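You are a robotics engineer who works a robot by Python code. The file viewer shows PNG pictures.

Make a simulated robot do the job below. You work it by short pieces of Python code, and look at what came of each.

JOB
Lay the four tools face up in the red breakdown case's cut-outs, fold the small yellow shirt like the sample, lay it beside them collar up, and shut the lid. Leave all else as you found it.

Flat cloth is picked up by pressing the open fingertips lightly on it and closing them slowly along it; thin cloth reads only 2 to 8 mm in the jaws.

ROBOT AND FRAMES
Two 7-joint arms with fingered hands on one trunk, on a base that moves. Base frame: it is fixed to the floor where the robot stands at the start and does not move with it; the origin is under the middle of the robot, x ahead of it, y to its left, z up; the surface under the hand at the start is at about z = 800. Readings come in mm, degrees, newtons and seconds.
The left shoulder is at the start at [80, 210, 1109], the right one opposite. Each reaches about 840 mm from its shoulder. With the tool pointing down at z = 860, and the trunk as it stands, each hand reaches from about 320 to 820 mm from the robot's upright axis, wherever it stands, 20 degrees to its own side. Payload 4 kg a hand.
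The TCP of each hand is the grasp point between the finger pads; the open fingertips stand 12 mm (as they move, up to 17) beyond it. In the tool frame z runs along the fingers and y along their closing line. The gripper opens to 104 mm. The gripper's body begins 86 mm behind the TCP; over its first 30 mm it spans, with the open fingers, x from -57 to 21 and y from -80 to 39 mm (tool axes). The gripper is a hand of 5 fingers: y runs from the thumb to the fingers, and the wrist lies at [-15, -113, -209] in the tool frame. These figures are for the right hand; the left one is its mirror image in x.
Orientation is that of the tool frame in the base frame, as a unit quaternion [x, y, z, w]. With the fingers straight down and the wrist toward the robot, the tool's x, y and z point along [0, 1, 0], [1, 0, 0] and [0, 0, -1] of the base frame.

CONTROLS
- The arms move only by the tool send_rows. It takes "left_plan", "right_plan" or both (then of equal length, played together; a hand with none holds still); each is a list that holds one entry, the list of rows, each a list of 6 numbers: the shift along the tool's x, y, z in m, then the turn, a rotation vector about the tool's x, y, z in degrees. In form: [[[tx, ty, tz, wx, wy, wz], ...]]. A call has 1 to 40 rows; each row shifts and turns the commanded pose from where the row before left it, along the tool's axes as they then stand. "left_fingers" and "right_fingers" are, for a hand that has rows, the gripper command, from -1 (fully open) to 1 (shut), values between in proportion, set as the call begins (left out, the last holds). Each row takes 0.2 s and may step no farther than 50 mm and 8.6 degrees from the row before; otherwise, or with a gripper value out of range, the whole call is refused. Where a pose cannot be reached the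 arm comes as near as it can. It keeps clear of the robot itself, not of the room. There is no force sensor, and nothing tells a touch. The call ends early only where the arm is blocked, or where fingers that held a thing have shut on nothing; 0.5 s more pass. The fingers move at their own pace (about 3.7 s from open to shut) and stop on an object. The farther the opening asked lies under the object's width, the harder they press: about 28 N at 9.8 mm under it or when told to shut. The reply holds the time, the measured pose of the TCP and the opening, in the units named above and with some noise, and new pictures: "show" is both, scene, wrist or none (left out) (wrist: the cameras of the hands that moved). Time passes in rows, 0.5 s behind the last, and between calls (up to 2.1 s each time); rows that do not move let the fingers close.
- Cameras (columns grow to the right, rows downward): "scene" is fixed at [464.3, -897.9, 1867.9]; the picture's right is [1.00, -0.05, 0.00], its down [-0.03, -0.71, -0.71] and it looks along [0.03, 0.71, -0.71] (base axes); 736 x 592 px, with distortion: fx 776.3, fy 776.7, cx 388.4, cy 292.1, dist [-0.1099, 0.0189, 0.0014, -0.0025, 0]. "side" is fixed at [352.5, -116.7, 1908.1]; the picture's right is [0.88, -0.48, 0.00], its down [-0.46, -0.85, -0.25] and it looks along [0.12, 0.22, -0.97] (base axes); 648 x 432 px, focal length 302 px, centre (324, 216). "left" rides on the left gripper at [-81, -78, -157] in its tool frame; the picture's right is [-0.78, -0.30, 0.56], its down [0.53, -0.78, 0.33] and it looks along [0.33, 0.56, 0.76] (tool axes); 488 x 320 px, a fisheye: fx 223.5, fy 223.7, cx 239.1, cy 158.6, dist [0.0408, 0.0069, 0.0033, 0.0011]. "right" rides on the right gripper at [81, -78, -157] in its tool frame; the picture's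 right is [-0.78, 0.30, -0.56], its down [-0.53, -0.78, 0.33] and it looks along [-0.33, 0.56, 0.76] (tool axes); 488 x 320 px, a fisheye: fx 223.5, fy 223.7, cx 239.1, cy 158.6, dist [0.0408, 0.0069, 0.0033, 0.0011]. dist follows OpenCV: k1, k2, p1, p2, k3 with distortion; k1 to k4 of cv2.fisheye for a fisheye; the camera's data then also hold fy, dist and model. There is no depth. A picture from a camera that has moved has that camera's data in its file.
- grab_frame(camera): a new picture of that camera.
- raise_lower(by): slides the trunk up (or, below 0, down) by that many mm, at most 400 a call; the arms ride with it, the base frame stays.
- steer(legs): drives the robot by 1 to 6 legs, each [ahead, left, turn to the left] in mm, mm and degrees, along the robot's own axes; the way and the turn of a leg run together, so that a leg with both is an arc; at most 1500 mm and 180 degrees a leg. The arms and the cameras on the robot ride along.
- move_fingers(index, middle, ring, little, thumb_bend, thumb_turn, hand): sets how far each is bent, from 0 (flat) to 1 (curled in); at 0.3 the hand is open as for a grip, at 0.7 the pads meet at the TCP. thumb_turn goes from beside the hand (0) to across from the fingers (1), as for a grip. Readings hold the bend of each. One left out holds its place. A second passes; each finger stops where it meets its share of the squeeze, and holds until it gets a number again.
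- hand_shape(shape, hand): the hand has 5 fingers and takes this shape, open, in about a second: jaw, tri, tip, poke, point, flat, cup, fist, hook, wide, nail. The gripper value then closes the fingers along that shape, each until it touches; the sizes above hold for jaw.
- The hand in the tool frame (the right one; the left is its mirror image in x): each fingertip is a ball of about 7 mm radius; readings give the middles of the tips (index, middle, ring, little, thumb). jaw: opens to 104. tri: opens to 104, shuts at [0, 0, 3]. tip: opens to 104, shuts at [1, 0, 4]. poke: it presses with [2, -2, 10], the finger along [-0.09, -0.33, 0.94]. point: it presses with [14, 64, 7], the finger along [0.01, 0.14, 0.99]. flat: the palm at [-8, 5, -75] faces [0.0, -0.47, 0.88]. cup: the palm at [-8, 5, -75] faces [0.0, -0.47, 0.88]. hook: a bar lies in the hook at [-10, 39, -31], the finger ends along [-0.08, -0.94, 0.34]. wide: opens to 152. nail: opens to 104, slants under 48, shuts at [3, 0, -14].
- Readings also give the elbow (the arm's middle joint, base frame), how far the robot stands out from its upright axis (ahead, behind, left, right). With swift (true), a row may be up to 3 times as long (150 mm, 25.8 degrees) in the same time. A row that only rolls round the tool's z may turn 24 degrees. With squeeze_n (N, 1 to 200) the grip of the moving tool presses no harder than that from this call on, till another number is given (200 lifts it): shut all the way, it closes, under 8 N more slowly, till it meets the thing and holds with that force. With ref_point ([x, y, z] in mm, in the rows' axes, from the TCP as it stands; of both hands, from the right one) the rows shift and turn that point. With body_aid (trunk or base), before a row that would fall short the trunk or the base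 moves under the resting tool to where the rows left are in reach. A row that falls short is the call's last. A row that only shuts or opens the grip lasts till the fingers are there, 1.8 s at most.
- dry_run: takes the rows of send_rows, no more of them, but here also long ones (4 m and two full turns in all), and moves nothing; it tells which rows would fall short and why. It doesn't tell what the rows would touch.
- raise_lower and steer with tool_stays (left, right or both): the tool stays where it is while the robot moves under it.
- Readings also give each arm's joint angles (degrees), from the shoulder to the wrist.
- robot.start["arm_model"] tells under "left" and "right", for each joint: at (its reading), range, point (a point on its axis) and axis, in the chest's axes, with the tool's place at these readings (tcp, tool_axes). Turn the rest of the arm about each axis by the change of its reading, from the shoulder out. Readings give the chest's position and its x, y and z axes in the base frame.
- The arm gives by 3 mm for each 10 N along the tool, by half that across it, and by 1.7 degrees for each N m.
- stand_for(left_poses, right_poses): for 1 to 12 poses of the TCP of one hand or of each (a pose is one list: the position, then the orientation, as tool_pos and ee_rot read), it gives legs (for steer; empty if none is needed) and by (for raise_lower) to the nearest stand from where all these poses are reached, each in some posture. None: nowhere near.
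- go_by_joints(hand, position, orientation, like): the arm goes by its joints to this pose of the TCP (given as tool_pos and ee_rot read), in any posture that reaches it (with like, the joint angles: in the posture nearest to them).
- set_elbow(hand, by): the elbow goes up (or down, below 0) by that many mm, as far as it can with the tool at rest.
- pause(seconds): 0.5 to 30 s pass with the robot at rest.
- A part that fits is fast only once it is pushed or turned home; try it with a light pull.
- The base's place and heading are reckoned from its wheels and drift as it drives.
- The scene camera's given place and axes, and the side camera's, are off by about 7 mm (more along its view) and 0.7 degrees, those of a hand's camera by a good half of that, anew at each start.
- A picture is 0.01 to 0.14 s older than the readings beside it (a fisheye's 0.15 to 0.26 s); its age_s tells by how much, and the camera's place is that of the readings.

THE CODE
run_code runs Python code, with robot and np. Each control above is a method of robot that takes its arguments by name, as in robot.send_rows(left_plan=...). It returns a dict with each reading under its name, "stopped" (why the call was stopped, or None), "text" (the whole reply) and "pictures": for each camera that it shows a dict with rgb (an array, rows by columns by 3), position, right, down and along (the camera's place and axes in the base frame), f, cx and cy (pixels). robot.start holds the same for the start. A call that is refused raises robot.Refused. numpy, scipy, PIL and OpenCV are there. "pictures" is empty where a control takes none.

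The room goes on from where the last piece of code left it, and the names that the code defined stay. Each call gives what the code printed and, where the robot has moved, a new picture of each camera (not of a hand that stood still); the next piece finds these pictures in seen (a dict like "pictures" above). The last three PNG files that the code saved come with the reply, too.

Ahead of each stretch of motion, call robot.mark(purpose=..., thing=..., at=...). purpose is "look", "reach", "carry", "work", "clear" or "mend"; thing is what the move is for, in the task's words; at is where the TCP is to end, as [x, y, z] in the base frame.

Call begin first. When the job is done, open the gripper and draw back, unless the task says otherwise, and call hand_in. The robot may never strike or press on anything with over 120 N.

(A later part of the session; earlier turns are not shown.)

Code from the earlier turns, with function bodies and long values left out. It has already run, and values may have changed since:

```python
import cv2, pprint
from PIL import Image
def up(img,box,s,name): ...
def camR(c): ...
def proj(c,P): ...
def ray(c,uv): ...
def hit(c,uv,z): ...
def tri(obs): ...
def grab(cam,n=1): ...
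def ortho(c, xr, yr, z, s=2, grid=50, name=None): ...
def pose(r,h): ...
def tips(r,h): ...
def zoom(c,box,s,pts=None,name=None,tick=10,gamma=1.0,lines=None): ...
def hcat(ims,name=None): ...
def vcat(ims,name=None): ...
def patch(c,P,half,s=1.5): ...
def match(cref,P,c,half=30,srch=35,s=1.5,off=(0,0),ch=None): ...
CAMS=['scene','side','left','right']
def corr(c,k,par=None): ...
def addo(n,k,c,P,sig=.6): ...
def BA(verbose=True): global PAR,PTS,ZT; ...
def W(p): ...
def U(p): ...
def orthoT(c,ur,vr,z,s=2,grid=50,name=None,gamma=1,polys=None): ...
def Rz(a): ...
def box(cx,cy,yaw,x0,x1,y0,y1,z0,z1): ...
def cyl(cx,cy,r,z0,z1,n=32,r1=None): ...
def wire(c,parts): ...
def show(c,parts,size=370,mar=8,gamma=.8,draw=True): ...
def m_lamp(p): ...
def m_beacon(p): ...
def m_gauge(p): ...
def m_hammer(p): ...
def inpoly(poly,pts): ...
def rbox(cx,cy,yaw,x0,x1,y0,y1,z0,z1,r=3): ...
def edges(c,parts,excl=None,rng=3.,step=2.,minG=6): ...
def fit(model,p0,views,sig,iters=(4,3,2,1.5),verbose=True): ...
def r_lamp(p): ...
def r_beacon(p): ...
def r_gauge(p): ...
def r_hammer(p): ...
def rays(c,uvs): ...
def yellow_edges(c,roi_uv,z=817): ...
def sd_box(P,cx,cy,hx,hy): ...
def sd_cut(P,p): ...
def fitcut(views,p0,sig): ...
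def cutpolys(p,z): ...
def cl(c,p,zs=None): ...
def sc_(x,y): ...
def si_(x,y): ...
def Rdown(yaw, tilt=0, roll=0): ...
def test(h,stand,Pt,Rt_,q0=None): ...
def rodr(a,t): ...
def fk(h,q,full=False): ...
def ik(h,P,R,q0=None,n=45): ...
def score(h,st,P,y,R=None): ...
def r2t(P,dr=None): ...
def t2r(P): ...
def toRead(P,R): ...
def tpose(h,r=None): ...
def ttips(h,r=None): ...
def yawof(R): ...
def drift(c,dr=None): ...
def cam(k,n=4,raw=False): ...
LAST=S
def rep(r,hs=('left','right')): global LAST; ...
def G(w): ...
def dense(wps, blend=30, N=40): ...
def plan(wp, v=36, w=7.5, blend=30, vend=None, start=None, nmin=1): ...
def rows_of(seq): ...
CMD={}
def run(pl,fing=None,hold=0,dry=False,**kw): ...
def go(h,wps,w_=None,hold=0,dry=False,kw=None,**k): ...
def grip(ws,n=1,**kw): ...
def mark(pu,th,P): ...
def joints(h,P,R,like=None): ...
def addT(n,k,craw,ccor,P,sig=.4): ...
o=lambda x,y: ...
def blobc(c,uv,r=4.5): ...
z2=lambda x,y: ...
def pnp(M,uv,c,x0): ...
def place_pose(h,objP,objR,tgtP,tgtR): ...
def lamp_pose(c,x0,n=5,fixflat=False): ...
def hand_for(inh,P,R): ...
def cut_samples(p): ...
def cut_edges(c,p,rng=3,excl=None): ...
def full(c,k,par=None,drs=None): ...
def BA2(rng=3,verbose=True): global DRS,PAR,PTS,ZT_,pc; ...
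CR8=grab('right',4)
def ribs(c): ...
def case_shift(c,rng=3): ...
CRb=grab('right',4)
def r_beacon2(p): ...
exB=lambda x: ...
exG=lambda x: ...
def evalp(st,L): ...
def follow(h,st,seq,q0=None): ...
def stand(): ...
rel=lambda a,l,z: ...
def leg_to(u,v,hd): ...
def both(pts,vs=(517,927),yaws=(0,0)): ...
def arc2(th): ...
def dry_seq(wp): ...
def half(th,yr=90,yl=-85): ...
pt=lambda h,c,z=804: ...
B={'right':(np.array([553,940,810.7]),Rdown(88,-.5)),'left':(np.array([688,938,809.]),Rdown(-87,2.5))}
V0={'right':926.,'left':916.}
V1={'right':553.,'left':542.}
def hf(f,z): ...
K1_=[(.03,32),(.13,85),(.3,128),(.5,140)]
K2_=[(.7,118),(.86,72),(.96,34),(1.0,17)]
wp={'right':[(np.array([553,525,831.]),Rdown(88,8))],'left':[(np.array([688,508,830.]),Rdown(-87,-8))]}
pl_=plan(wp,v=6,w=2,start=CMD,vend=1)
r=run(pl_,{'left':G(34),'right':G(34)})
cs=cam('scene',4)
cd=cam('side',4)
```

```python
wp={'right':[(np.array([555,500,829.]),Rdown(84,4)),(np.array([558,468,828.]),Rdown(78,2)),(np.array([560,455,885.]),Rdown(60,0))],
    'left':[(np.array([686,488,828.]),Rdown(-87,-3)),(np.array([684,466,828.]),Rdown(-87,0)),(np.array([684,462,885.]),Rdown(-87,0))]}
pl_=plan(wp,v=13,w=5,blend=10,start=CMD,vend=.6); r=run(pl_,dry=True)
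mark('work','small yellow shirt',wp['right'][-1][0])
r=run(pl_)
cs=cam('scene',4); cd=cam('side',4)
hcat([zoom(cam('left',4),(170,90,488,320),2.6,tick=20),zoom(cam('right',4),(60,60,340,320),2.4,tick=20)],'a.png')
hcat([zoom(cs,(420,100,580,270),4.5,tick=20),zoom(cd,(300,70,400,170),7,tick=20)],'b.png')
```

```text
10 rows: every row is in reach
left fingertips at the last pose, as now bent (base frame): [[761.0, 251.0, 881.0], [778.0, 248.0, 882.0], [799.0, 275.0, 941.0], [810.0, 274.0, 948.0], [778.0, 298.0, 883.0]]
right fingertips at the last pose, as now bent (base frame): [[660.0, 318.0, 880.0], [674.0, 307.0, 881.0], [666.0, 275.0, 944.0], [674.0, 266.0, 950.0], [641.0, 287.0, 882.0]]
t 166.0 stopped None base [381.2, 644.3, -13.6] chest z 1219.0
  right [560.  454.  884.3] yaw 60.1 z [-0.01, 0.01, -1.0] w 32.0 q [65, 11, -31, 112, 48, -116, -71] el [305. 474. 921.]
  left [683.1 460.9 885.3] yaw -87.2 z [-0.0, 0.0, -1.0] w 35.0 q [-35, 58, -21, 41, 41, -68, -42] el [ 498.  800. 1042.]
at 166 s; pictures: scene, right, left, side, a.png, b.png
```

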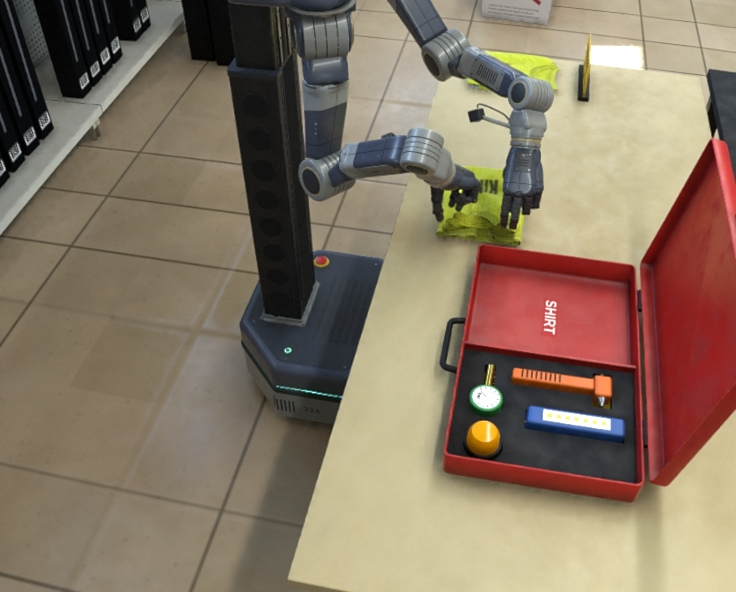

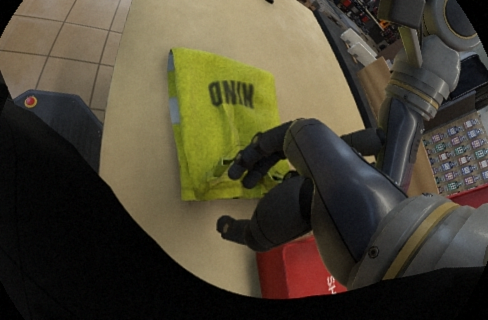

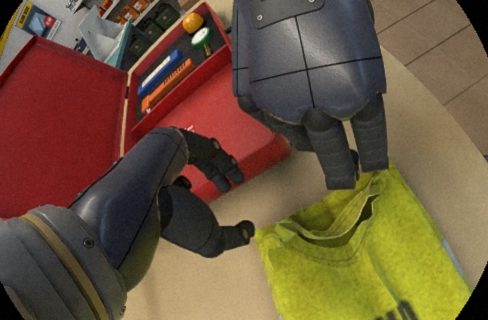

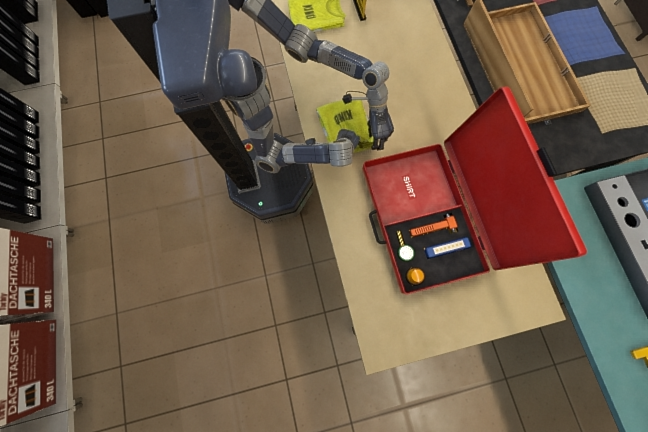

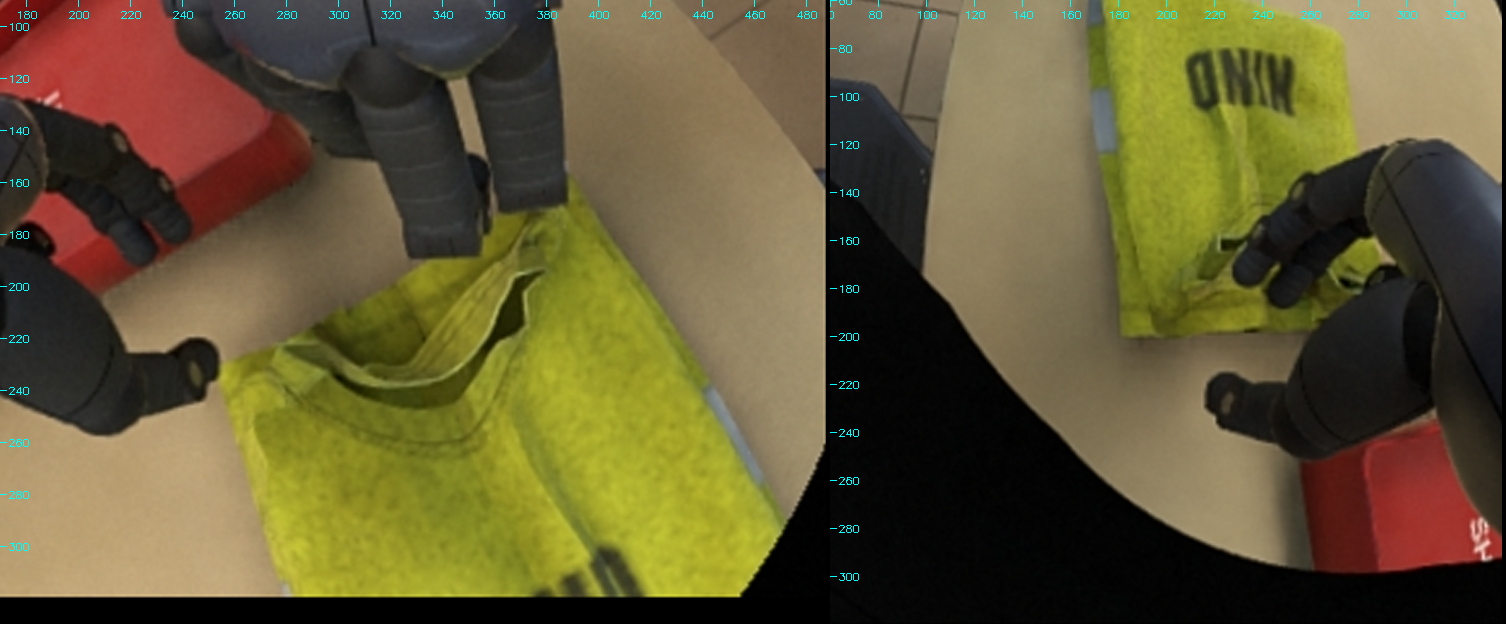

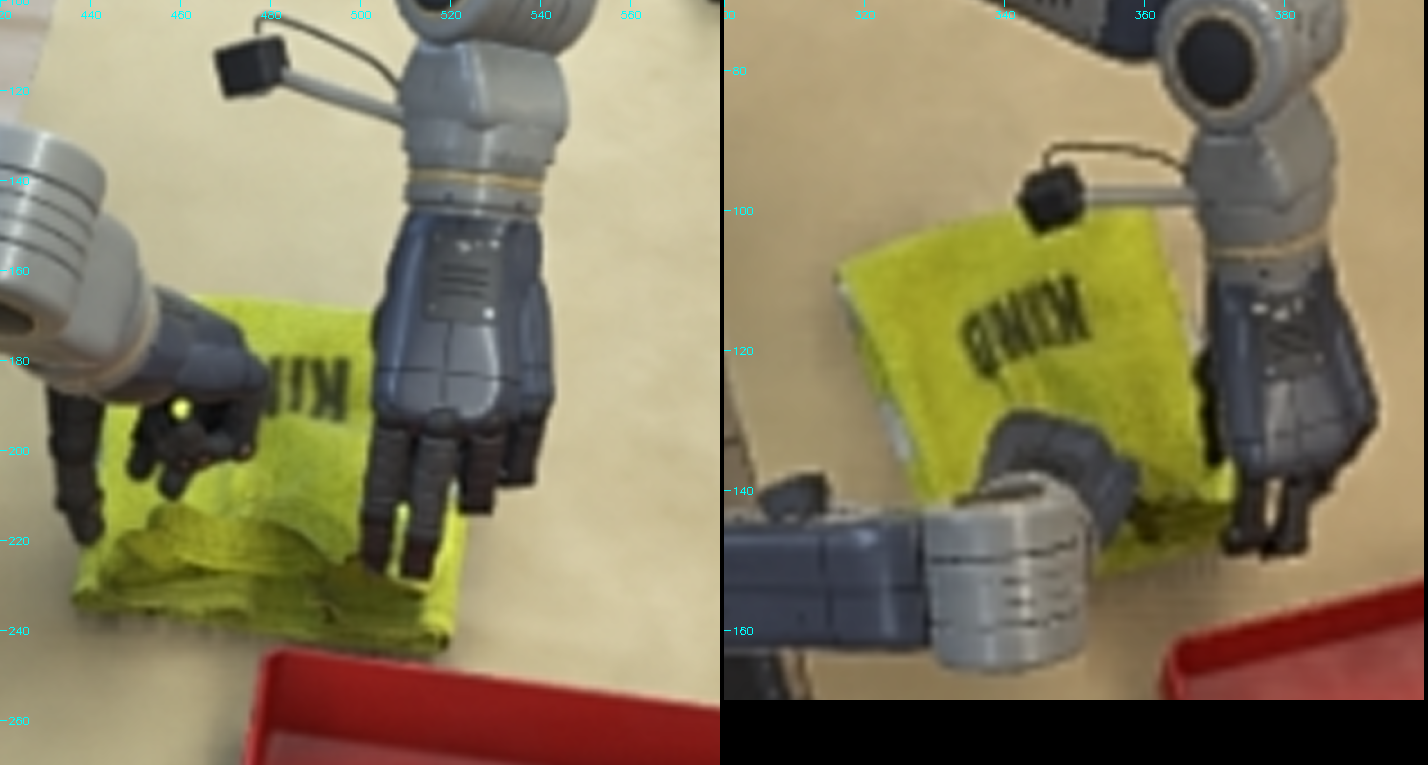

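```python
cL=cam('left',6); cR=cam('right',6); cs=cam('scene',6); cd=cam('side',6)
vcat([hcat([orthoT(k,(500,740),(440,740),815,2.4,20,gamma=.8) for k in (cL,cR)]),hcat([orthoT(k,(500,740),(440,740),815,2.4,20) for k in (cs,cd)])],'a.png')
```

```text
at 166 s; pictures: a.png
```

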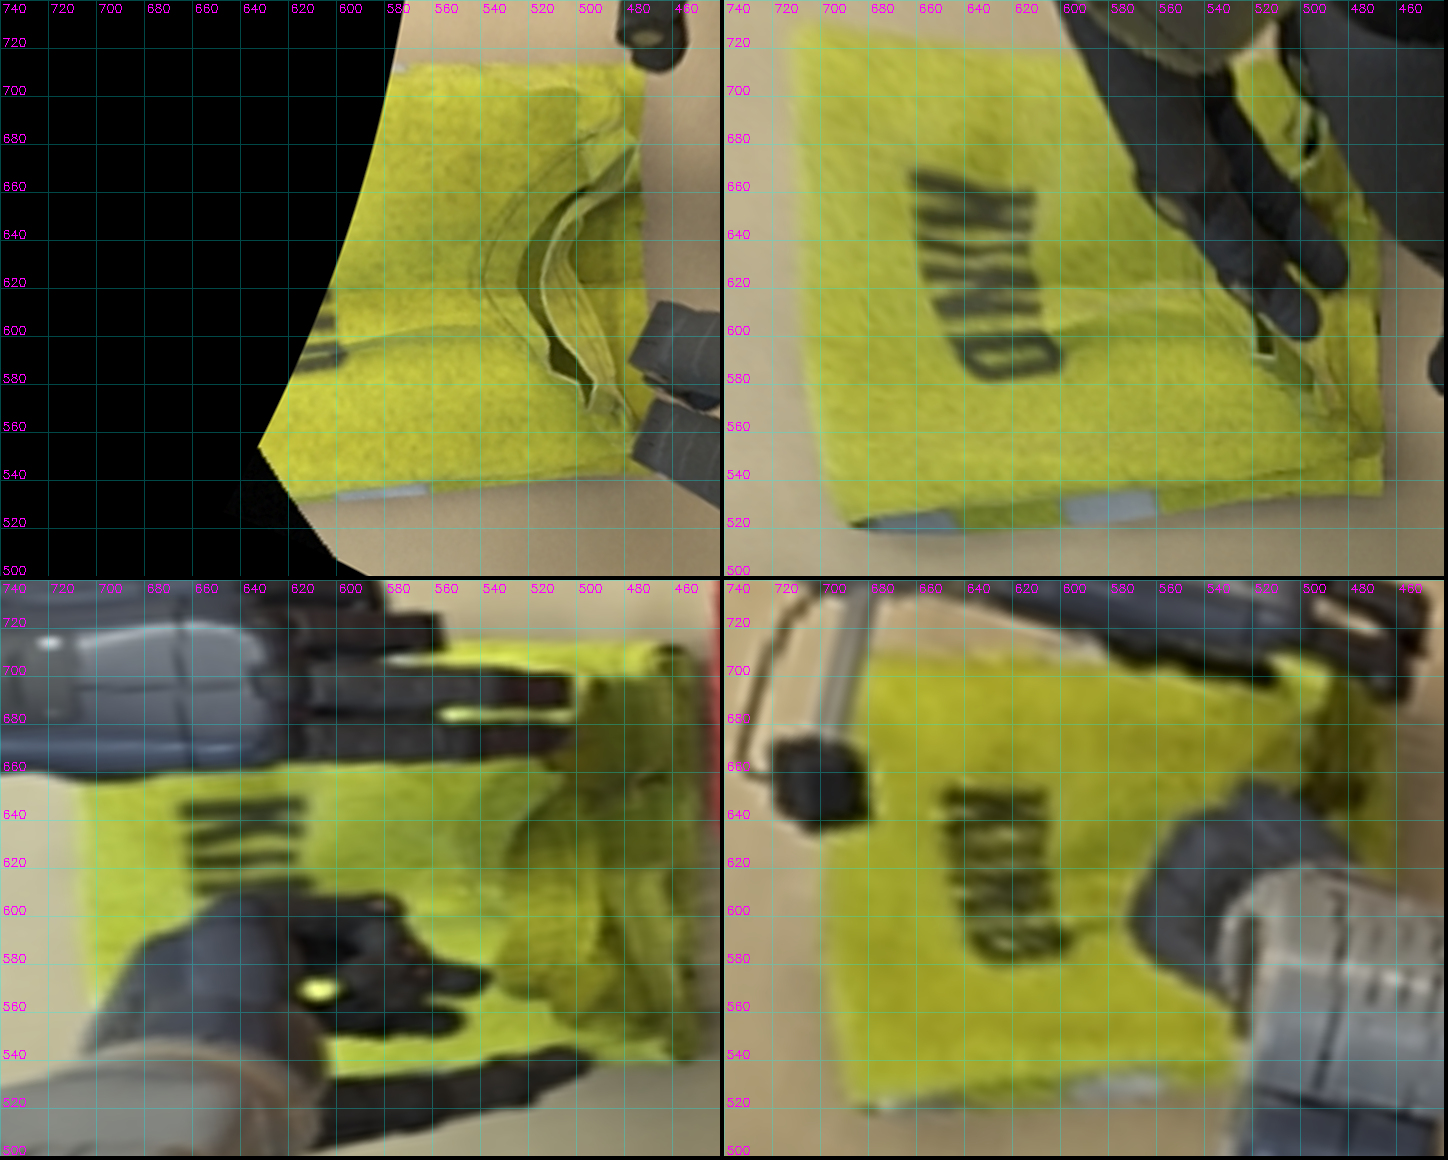

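```python
L=[('right',(552,505,815),Rdown(-15)),('right',(555,560,1085),Rdown(-10)),('right',(690,205,1085),Rdown(55)),('right',(690,205,1005),Rdown(60)),('right',(880,205,828),Rdown(60)),
   ('left',(685,500,815),Rdown(-90)),('left',(685,560,1085),Rdown(-85)),('left',(690,335,1085),Rdown(-20)),('left',(690,335,1005),Rdown(-15)),('left',(880,335,828),Rdown(-15)),
   ('right',(1020,150,1175),Rdown(0,25)),('right',(830,150,1160),Rdown(0,40)),('right',(620,150,880),Rdown(0,30))]
for st in [(u,v,hd,110) for u in (240,280) for v in (380,440,500) for hd in (-15,0)]: print(st,evalp(st,L))
hcat([zoom(full(CR8,'right'),(320,0,488,200),4),zoom(full(CRb,'right'),(320,0,488,200),4)],'a.png')
hcat([zoom(cL,(0,10,140,220),4),zoom(cd,(495,80,595,260),4.6)],'b.png')
```

```text
(240, 380, -15, 110) [14, 14, 37, 41, -36, 26, 25, 24, 27, 51, 10, 45, 9]
(240, 380, 0, 110) [10, 11, 36, 40, 23, 45, 29, 28, 27, 32, 37, 33, -45]
(240, 440, -15, 110) [15, 13, 35, 39, -164, 35, 30, 24, 25, 42, 6, 47, 12]
(240, 440, 0, 110) [11, 10, 34, 37, 17, 48, 32, 27, 25, 19, 34, 35, -286]
(240, 500, -15, 110) [18, 13, 33, 36, -206, 47, 34, 25, 23, 30, -4, 52, 6]
(240, 500, 0, 110) [17, 9, 31, 32, 7, 52, 34, 25, 24, -1, 28, 41, -235]
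(280, 380, -15, 110) [11, 12, 37, 41, 15, 19, 20, 21, 24, 49, 30, 36, -2]
(280, 380, 0, 110) [7, 10, 33, 33, 39, 44, 29, 25, 26, 44, 44, 24, -146]
(280, 440, -15, 110) [12, 11, 36, 39, 9, 27, 29, 21, 24, 49, 28, 38, 3]
(280, 440, 0, 110) [31, 8, 33, 30, 34, 48, 33, 25, 24, 34, 44, 27, -86]
(280, 500, -15, 110) [37, 10, 33, 37, -2, 39, 32, 21, 22, 42, 22, 43, -12]
(280, 500, 0, 110) [9, 7, 27, 25, 27, 51, 35, 24, 23, 19, 43, 33, -58]
at 166 s; pictures: a.png, b.png
```

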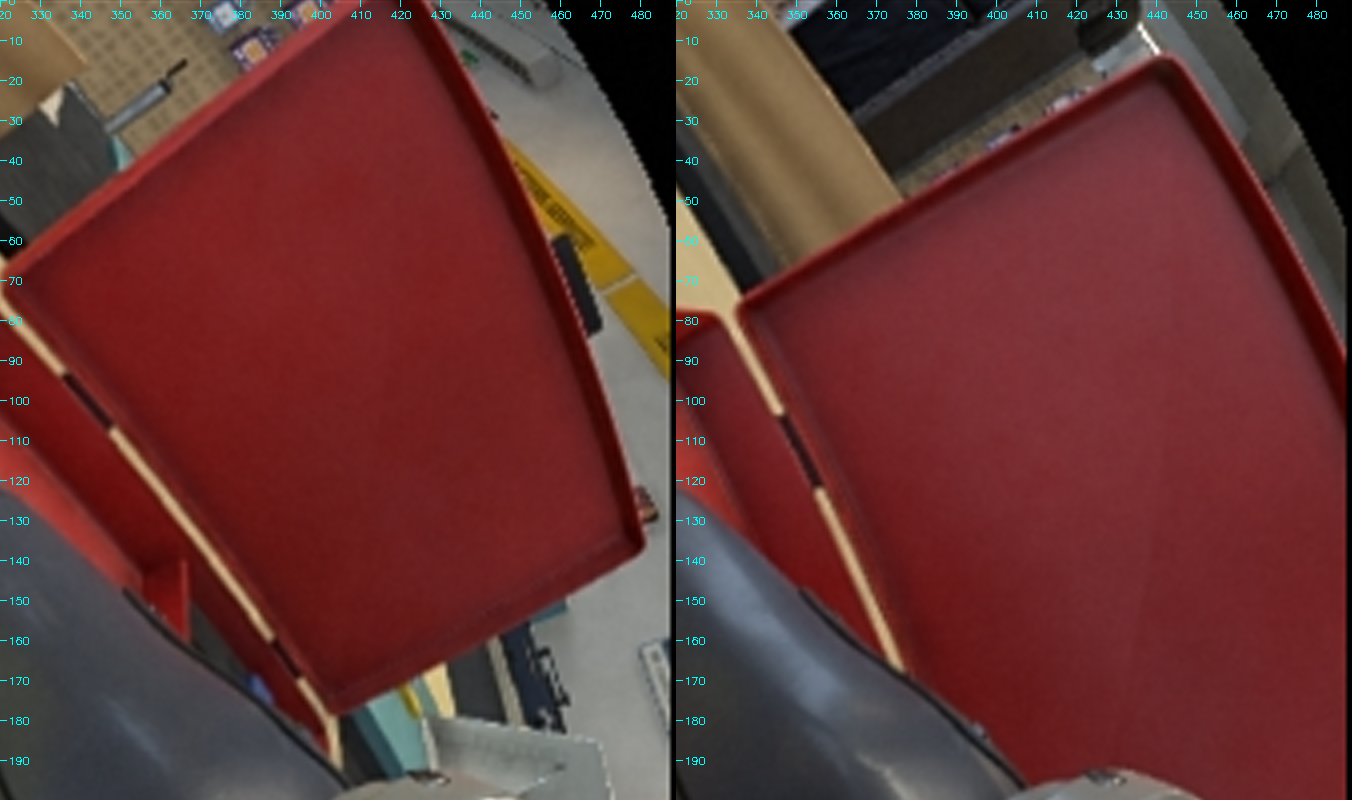

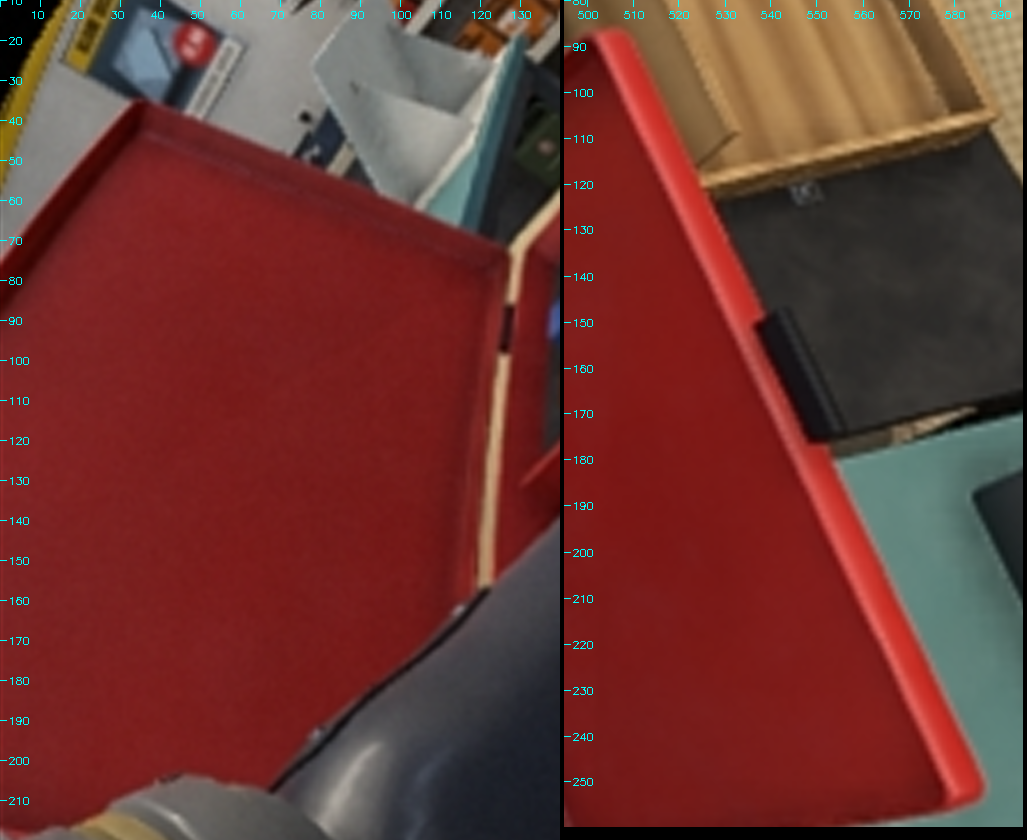

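```python
lg=leg_to(275,440,-2); print(lg)
mark('reach','small yellow shirt',tpose('right')[0])
r=rep(robot.steer(legs=[lg],tool_stays='both')); print(stand())
CT={k:grab(k,5) for k in CAMS}
cL=corr(drift(CT['left']),'left'); cR=corr(drift(CT['right']),'right'); cs=corr(CT['scene'],'scene')
hcat([orthoT(k,(620,960),(120,420),803.3,1.6,20) for k in (cs,cL,cR)],'a.png')
```

```text
[66.03486500160565, -284.33626111481306, -2.4848513130990497]
t 172.6 stopped None base [372.5, 353.4, -15.9] chest z 1219.0
  left [680.6 465.5 886.5] yaw -87.1 z [0.0, -0.0, -1.0] w 35.0 q [4, 20, -17, 100, 42, -102, -57] el [449. 655. 931.]
  right [557.8 457.5 884.7] yaw 60.4 z [-0.0, 0.0, -1.0] w 32.0 q [42, -16, -72, 125, 6, -90, -36] el [272. 275. 933.]
[np.float64(275.0897816920185), np.float64(440.890440297811), np.float64(-1.8151486869009528), 109.59999999999991]
at 173 s; pictures: scene, right, left, side, a.png
```

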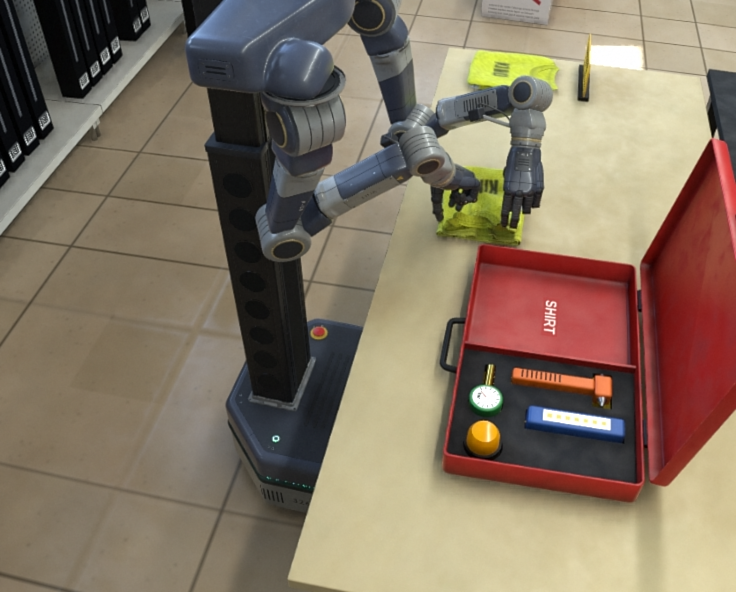

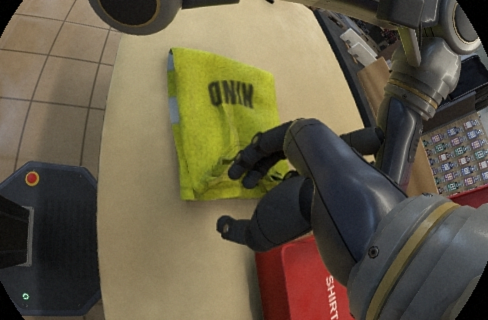

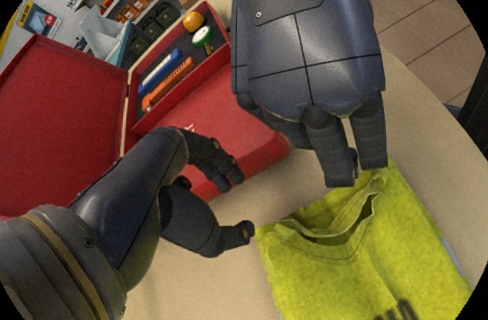

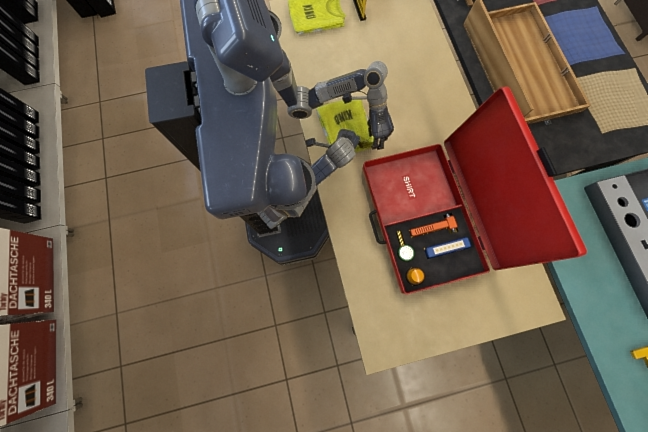

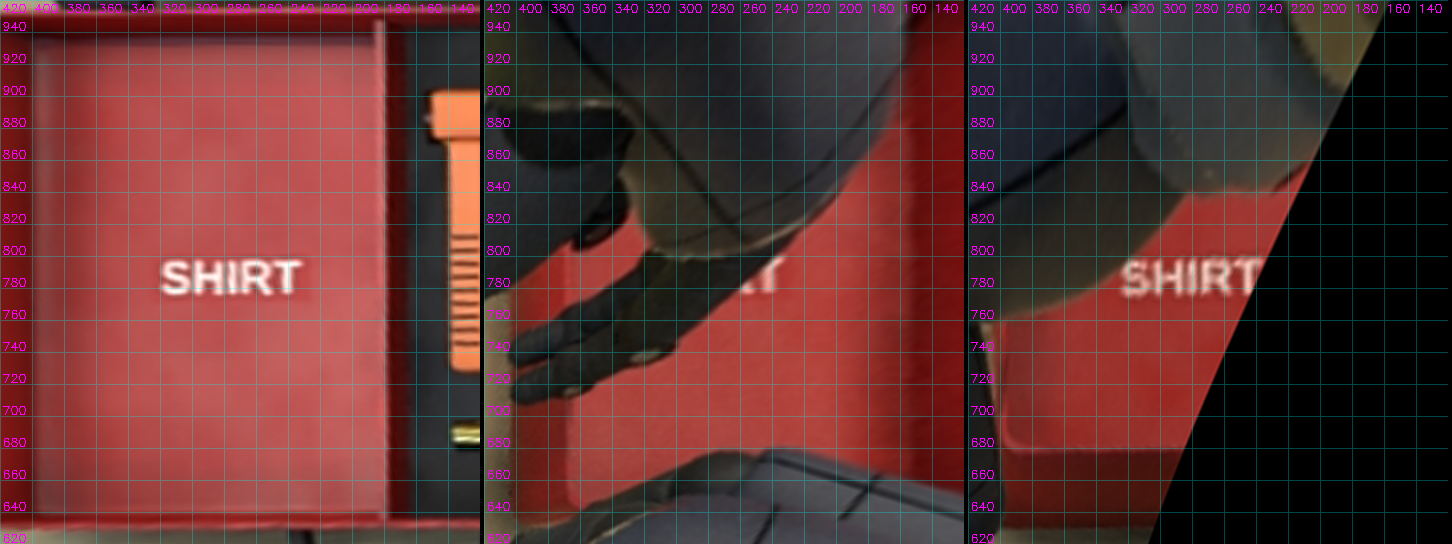

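```python
def pairpose(cu,cv,z,rot,tR=0,tL=0):
    # pair frame: rot=0 as picked; offsets of the two TCPs from the pair's middle
    Rr=Rz(rot); c=np.array([cu,cv,z],float)
    return {'right':(c+Rr.apply([-55,8,0]),Rdown(-12+rot*.9,tR)),'left':(c+Rr.apply([55,-8,0]),Rdown(-90+rot*.87,tL))}
keys=[(629,520,816,0),(629,520,860,0),(640,540,980,0),(665,520,1085,8),(700,400,1090,50),(690,272,1085,90),(680,272,1015,90),(770,272,915,90),(852,272,826,90)]
wp={h:[pairpose(*k)[h] for k in keys] for h in ('right','left')}
wp['right']=[((556,500,885),Rdown(20)),((554,528,860),Rdown(-12))]+wp['right']; wp['left']=[((682,480,880),Rdown(-90)),((682,494,860),Rdown(-90))]+wp['left']
dry_seq(wp)
for h in wp: print(follow(h,stand(),wp[h],np.array(LAST[h+'_joint angles']))[0])
```

```text
left hand would fall short: row 8 (row 8: the arm would meet the other arm; short by 37.0 mm and 11.0 degrees; another posture of the arm reaches the last pose; with body_aid the robot looks for a place from which the rows are in reach)
right hand would fall short: row 8 (row 8: the arm would meet the robot's body; short by 51.0 mm and 12.0 degrees; another posture of the arm reaches the last pose; with body_aid the robot looks for a place from which the rows are in reach)
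[29, 24, 28, 24, 10, 0, -40, -227, -206, -315, -425]
[20, 32, 39, 40, 38, 35, 33, 22, 28, 40, 38]
at 173 s; pictures: scene, side
```

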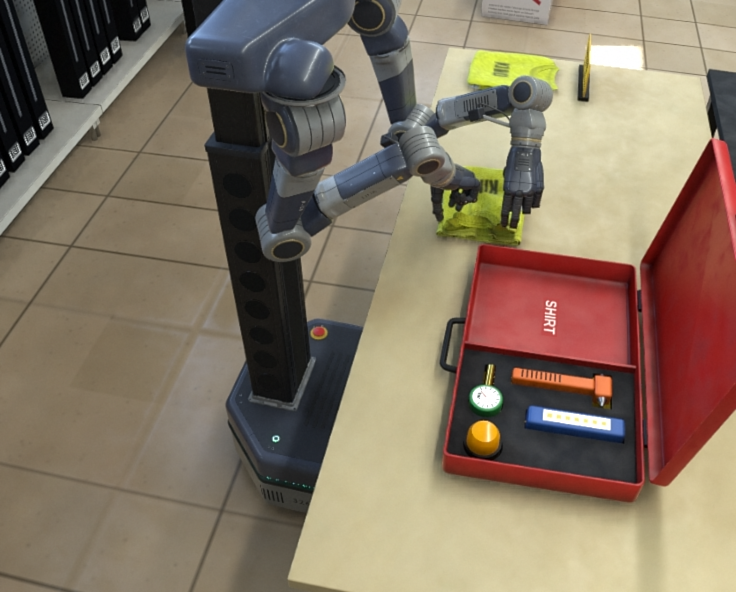

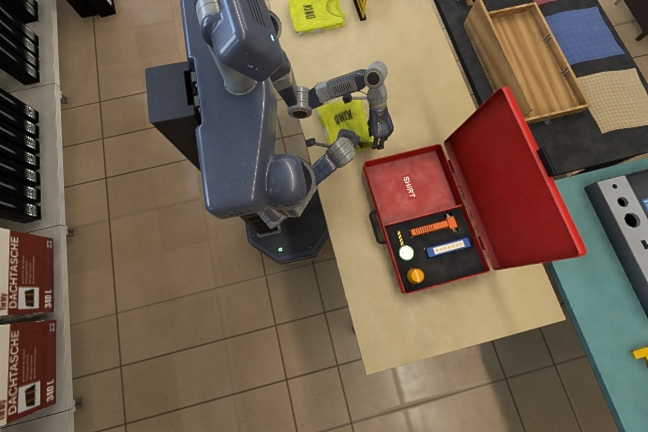

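```python
cs=cam('scene'); cd=cam('side'); cl=cam('left'); cr=cam('right')
Image.fromarray(cs['rgb']).resize((1472,1184),Image.LANCZOS).save('a.png')
hcat([orthoT(cd,(430,1000),(-120,800),820,1.2),],'b.png')
hcat([cv2.resize(cl['rgb'],None,fx=1.6,fy=1.6,interpolation=cv2.INTER_CUBIC),cv2.resize(cr['rgb'],None,fx=1.6,fy=1.6,interpolation=cv2.INTER_CUBIC)],'c.png')
print(stand()); print(LAST['text'])
```

```text
[np.float64(275.0897816920185), np.float64(440.890440297811), np.float64(-1.8151486869009528), 109.59999999999991]
time_s: 172.6
left_tool_pos: [771.8, 278.6, 886.5]
left_ee_rot: [0.995, -0.097, 0.001, 0.001]
left_gripper_width: 35.0
left_shape: tri
left_bend: [0.57, 0.57, 0.95, 0.96, 0.57, 1.0]
left_fingertips: [[-7.4, 23.7, 4.3], [9.0, 24.2, 4.3], [24.7, -7.0, -55.0], [34.7, -8.1, -62.5], [0.0, -25.1, 3.5]]
left_joint angles: [4.0, 20.4, -16.9, 100.1, 42.0, -102.3, -56.9]
left_elbow: [593.0, 518.9, 931.0]
right_tool_pos: [650.7, 300.7, 884.7]
right_ee_rot: [0.372, 0.928, 0.002, -0.001]
right_gripper_width: 32.0
right_shape: tri
right_bend: [0.57, 0.57, 0.95, 0.96, 0.58, 1.0]
right_fingertips: [[8.8, 22.8, 4.4], [-7.9, 24.5, 3.2], [-25.1, -7.0, -55.5], [-37.6, -7.7, -60.5], [-0.3, -24.8, 3.8]]
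right_joint angles: [42.5, -16.1, -72.3, 125.1, 6.2, -89.6, -35.5]
right_elbow: [329.0, 193.0, 933.0]
trunk travel left (down, up): [-594.0, 246.0]
robot x, y, heading: [372.5, 353.4, -15.9]
stands out: [470.0, 270.0, 280.0, 300.0]
chest position: [374.2, 351.5, 1219.0]
chest axes: [[0.9616, -0.2743, -0.0014], [0.2743, 0.9616, -0.0005], [0.0014, 0.0001, 1.0]]
at 173 s; pictures: a.png, b.png, c.png
```

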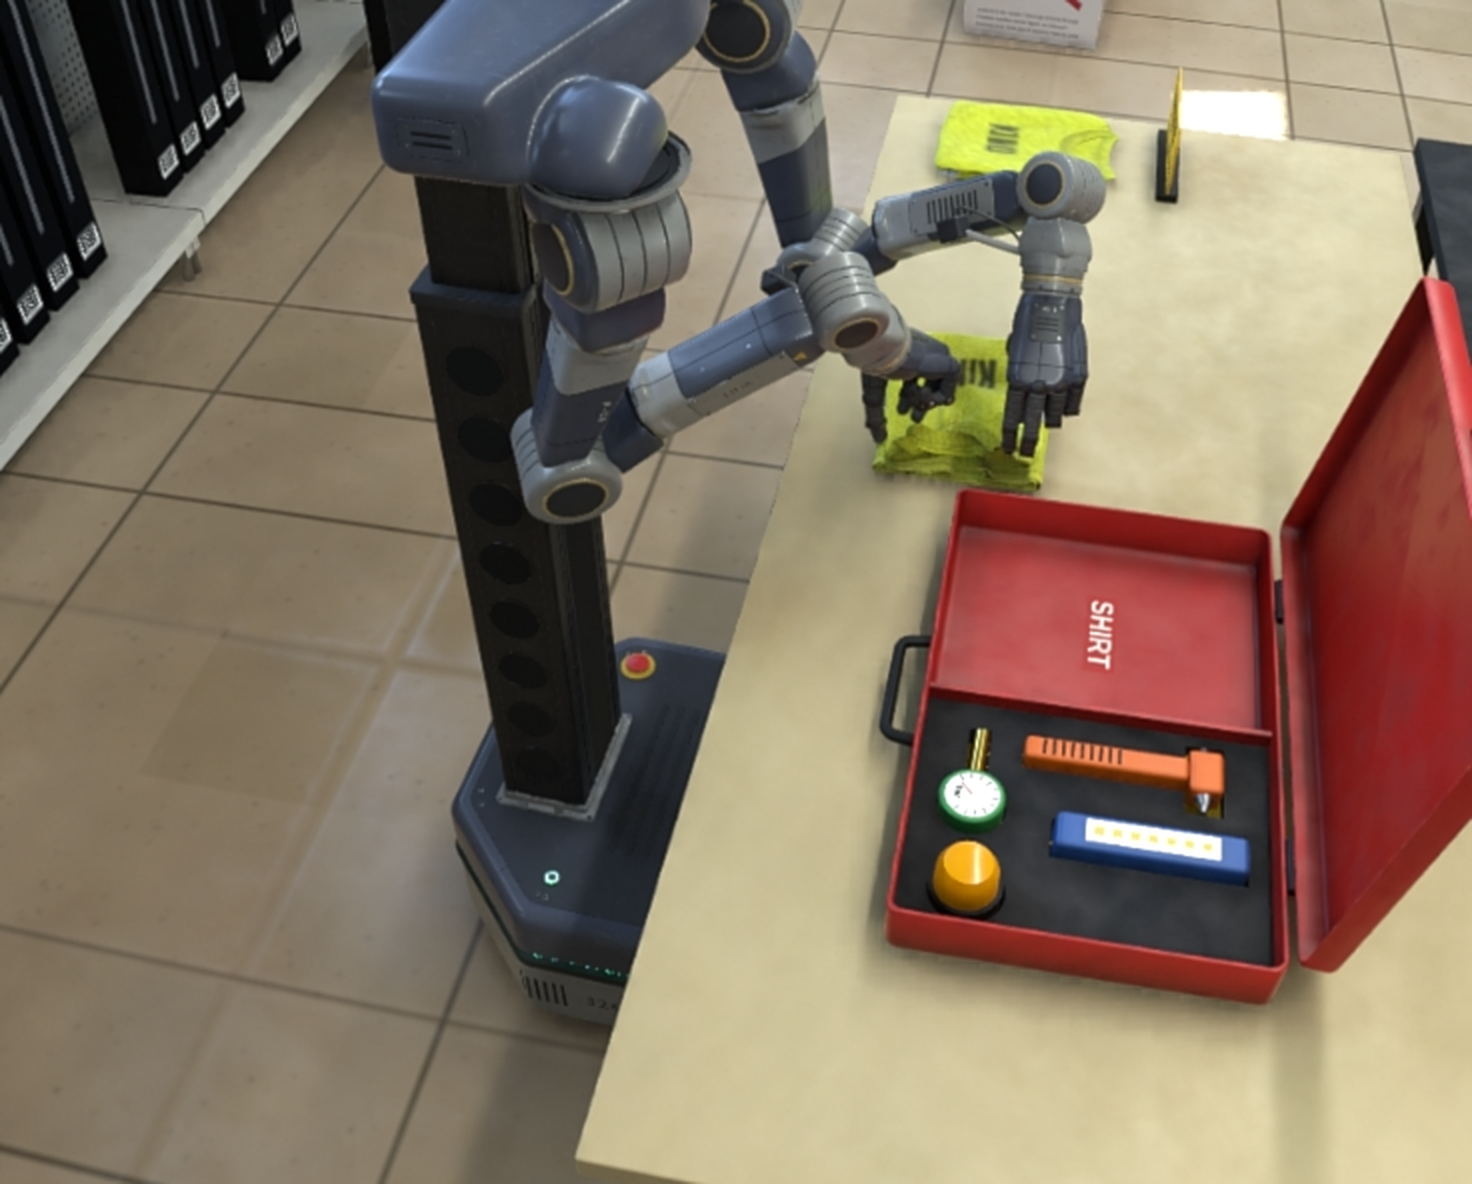

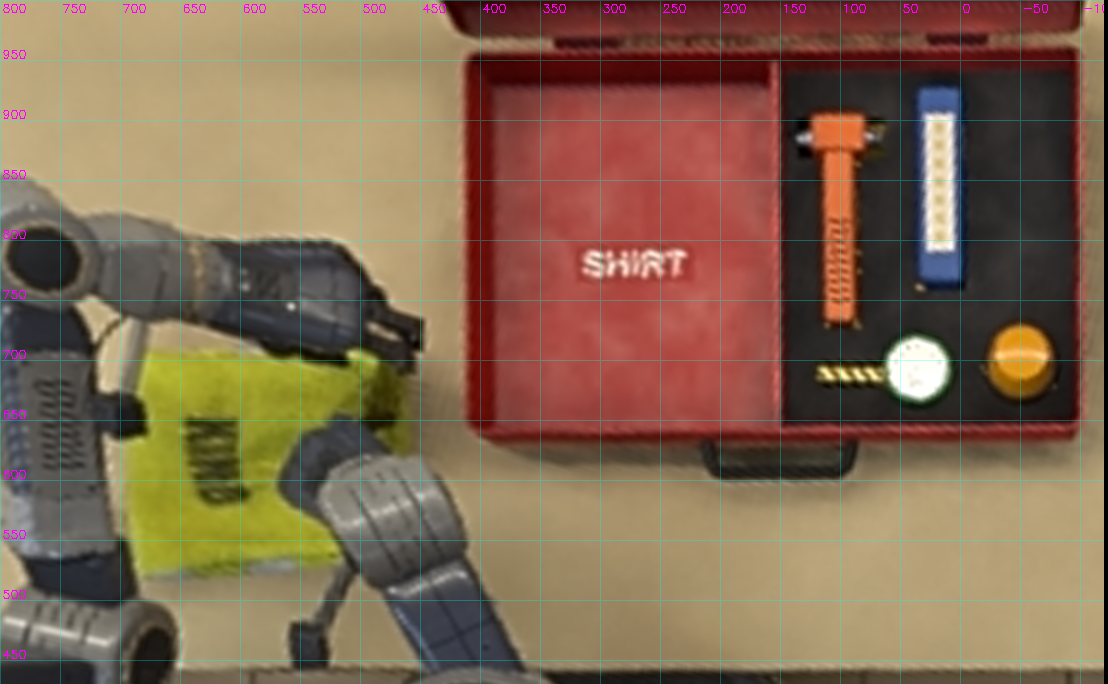

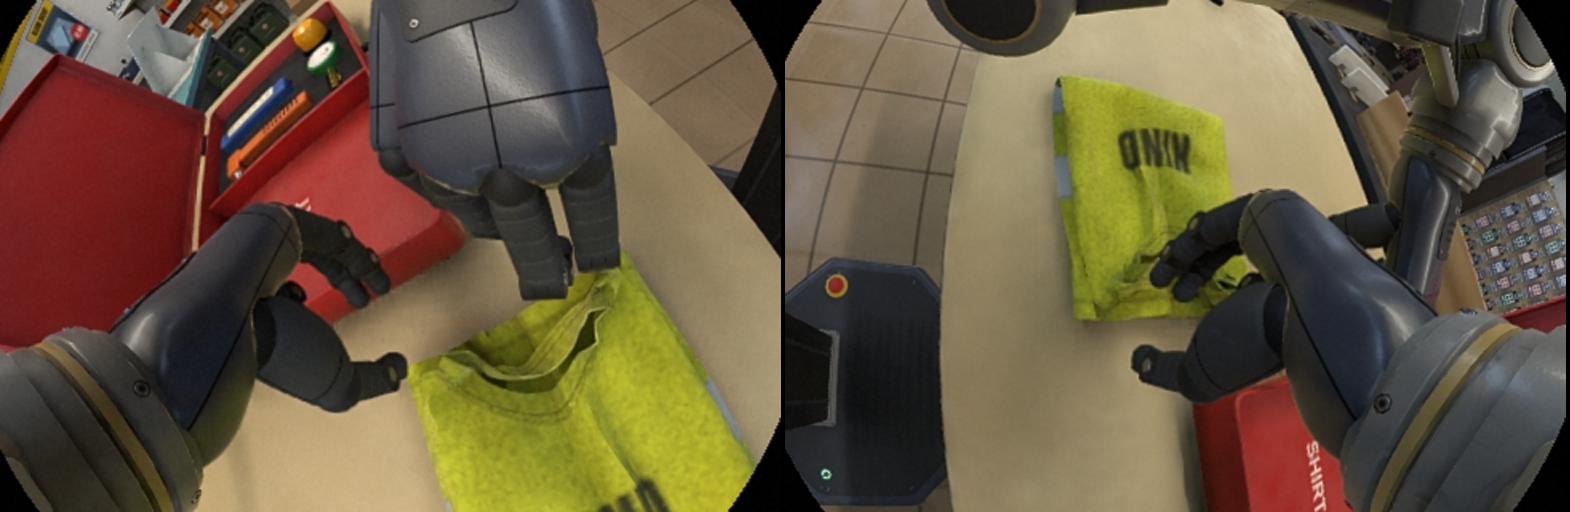

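```python
def drytxt(wp):
    a={h+'_plan':[rows_of([tpose(h)]+[(np.array(P,float),R) for P,R in s])] for h,s in wp.items()}
    t=robot.dry_run(**a)['text']; return '\n'.join(l for l in t.split('\n') if 'fingertips' not in l)
def seq_from(keys,pre=True):
    wp={'left':[],'right':[]}
    if pre:
        wp['left']+=[((682,493,860),Rdown(-90,-3.5)),((682,493,810),Rdown(-90,-3.5))]
        wp['right']+=[((554,520,880),Rdown(-12,4)),((554,530,811),Rdown(-12,4))]
    for k in keys:
        pp=pairpose(*k)
        for h in wp: wp[h].append(pp[h])
    return wp
for d,du,dv in [(100,0,0),(140,0,0),(130,-30,-150),(180,-20,-170)]:
    keys=[(629,520,816,0),(629,520,860,0),(640,560,1085-d,0)]
    keys+=[(cu-du,cv-dv,z-d,r) for cu,cv,z,r in [(675+du*.5,(560+dv+272)/2,1085,45),(690,272,1085,90),(680,272,1015,90),(770,272,915,90),(852,272,826,90)]]
    print(d,du,dv); print(drytxt(seq_from(keys))[:1200]); print()
```

```text
100 0 0
left hand would fall short: row 8, 9, 10 (row 8: the arm would meet the other arm; short by 34.0 mm and 0.0 degrees; another posture of the arm reaches the last pose; with body_aid the robot looks for a place from which the rows are in reach)

140 0 0
left hand would fall short: row 8, 9, 10 (row 8: the arm would meet the other arm; short by 21.0 mm and 0.0 degrees; the last pose is in reach with the trunk moved by -50.0 mm; with body_aid the robot looks for a place from which the rows are in reach)

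130 -30 -150
every row is in reach

180 -20 -170
right hand would fall short: row 10 (row 10: joint 4 at its end (1 is at the shoulder); short by 11.0 mm and 0.0 degrees; the last pose is in reach with the trunk moved by -100.0 mm; with body_aid the robot looks for a place from which the rows are in reach)
at 173 s; pictures: scene, side
```

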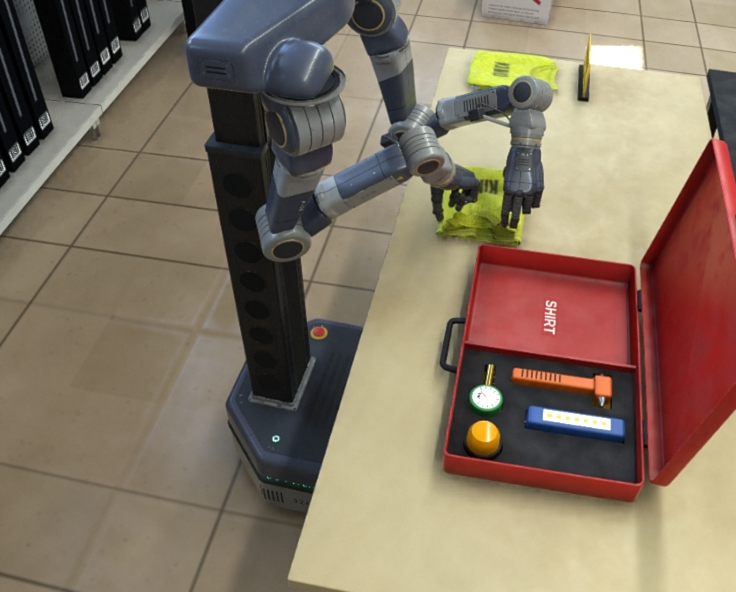

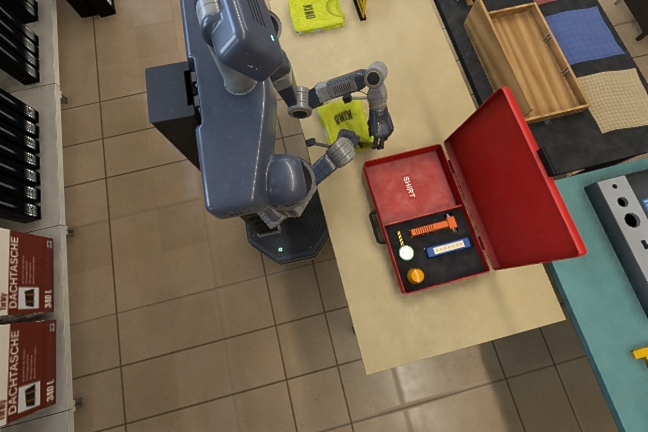

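```python
cs=cam('scene',8); cl=cam('left',6); cr=cam('right',6)
pts=[(682,464,800),(682,522,822),(525,536,800),(583,524,822),(554,530,822)]
a=zoom(cl,(230,130,450,320),4,pts=proj(cl,W(np.array(pts,float))),tick=20)
b=zoom(cr,(150,100,330,230),5.5,pts=proj(cr,W(np.array(pts,float))),tick=20)
hcat([a,b],'a.png')
zoom(cs,(425,160,540,255),9,pts=proj(cs,W(np.array(pts,float))),name='b.png')
hcat([orthoT(cl,(500,740),(440,720),822,3,20),orthoT(cr,(500,740),(440,720),815,3,20)],'c.png')
```

```text
at 173 s; pictures: a.png, b.png, c.png
```

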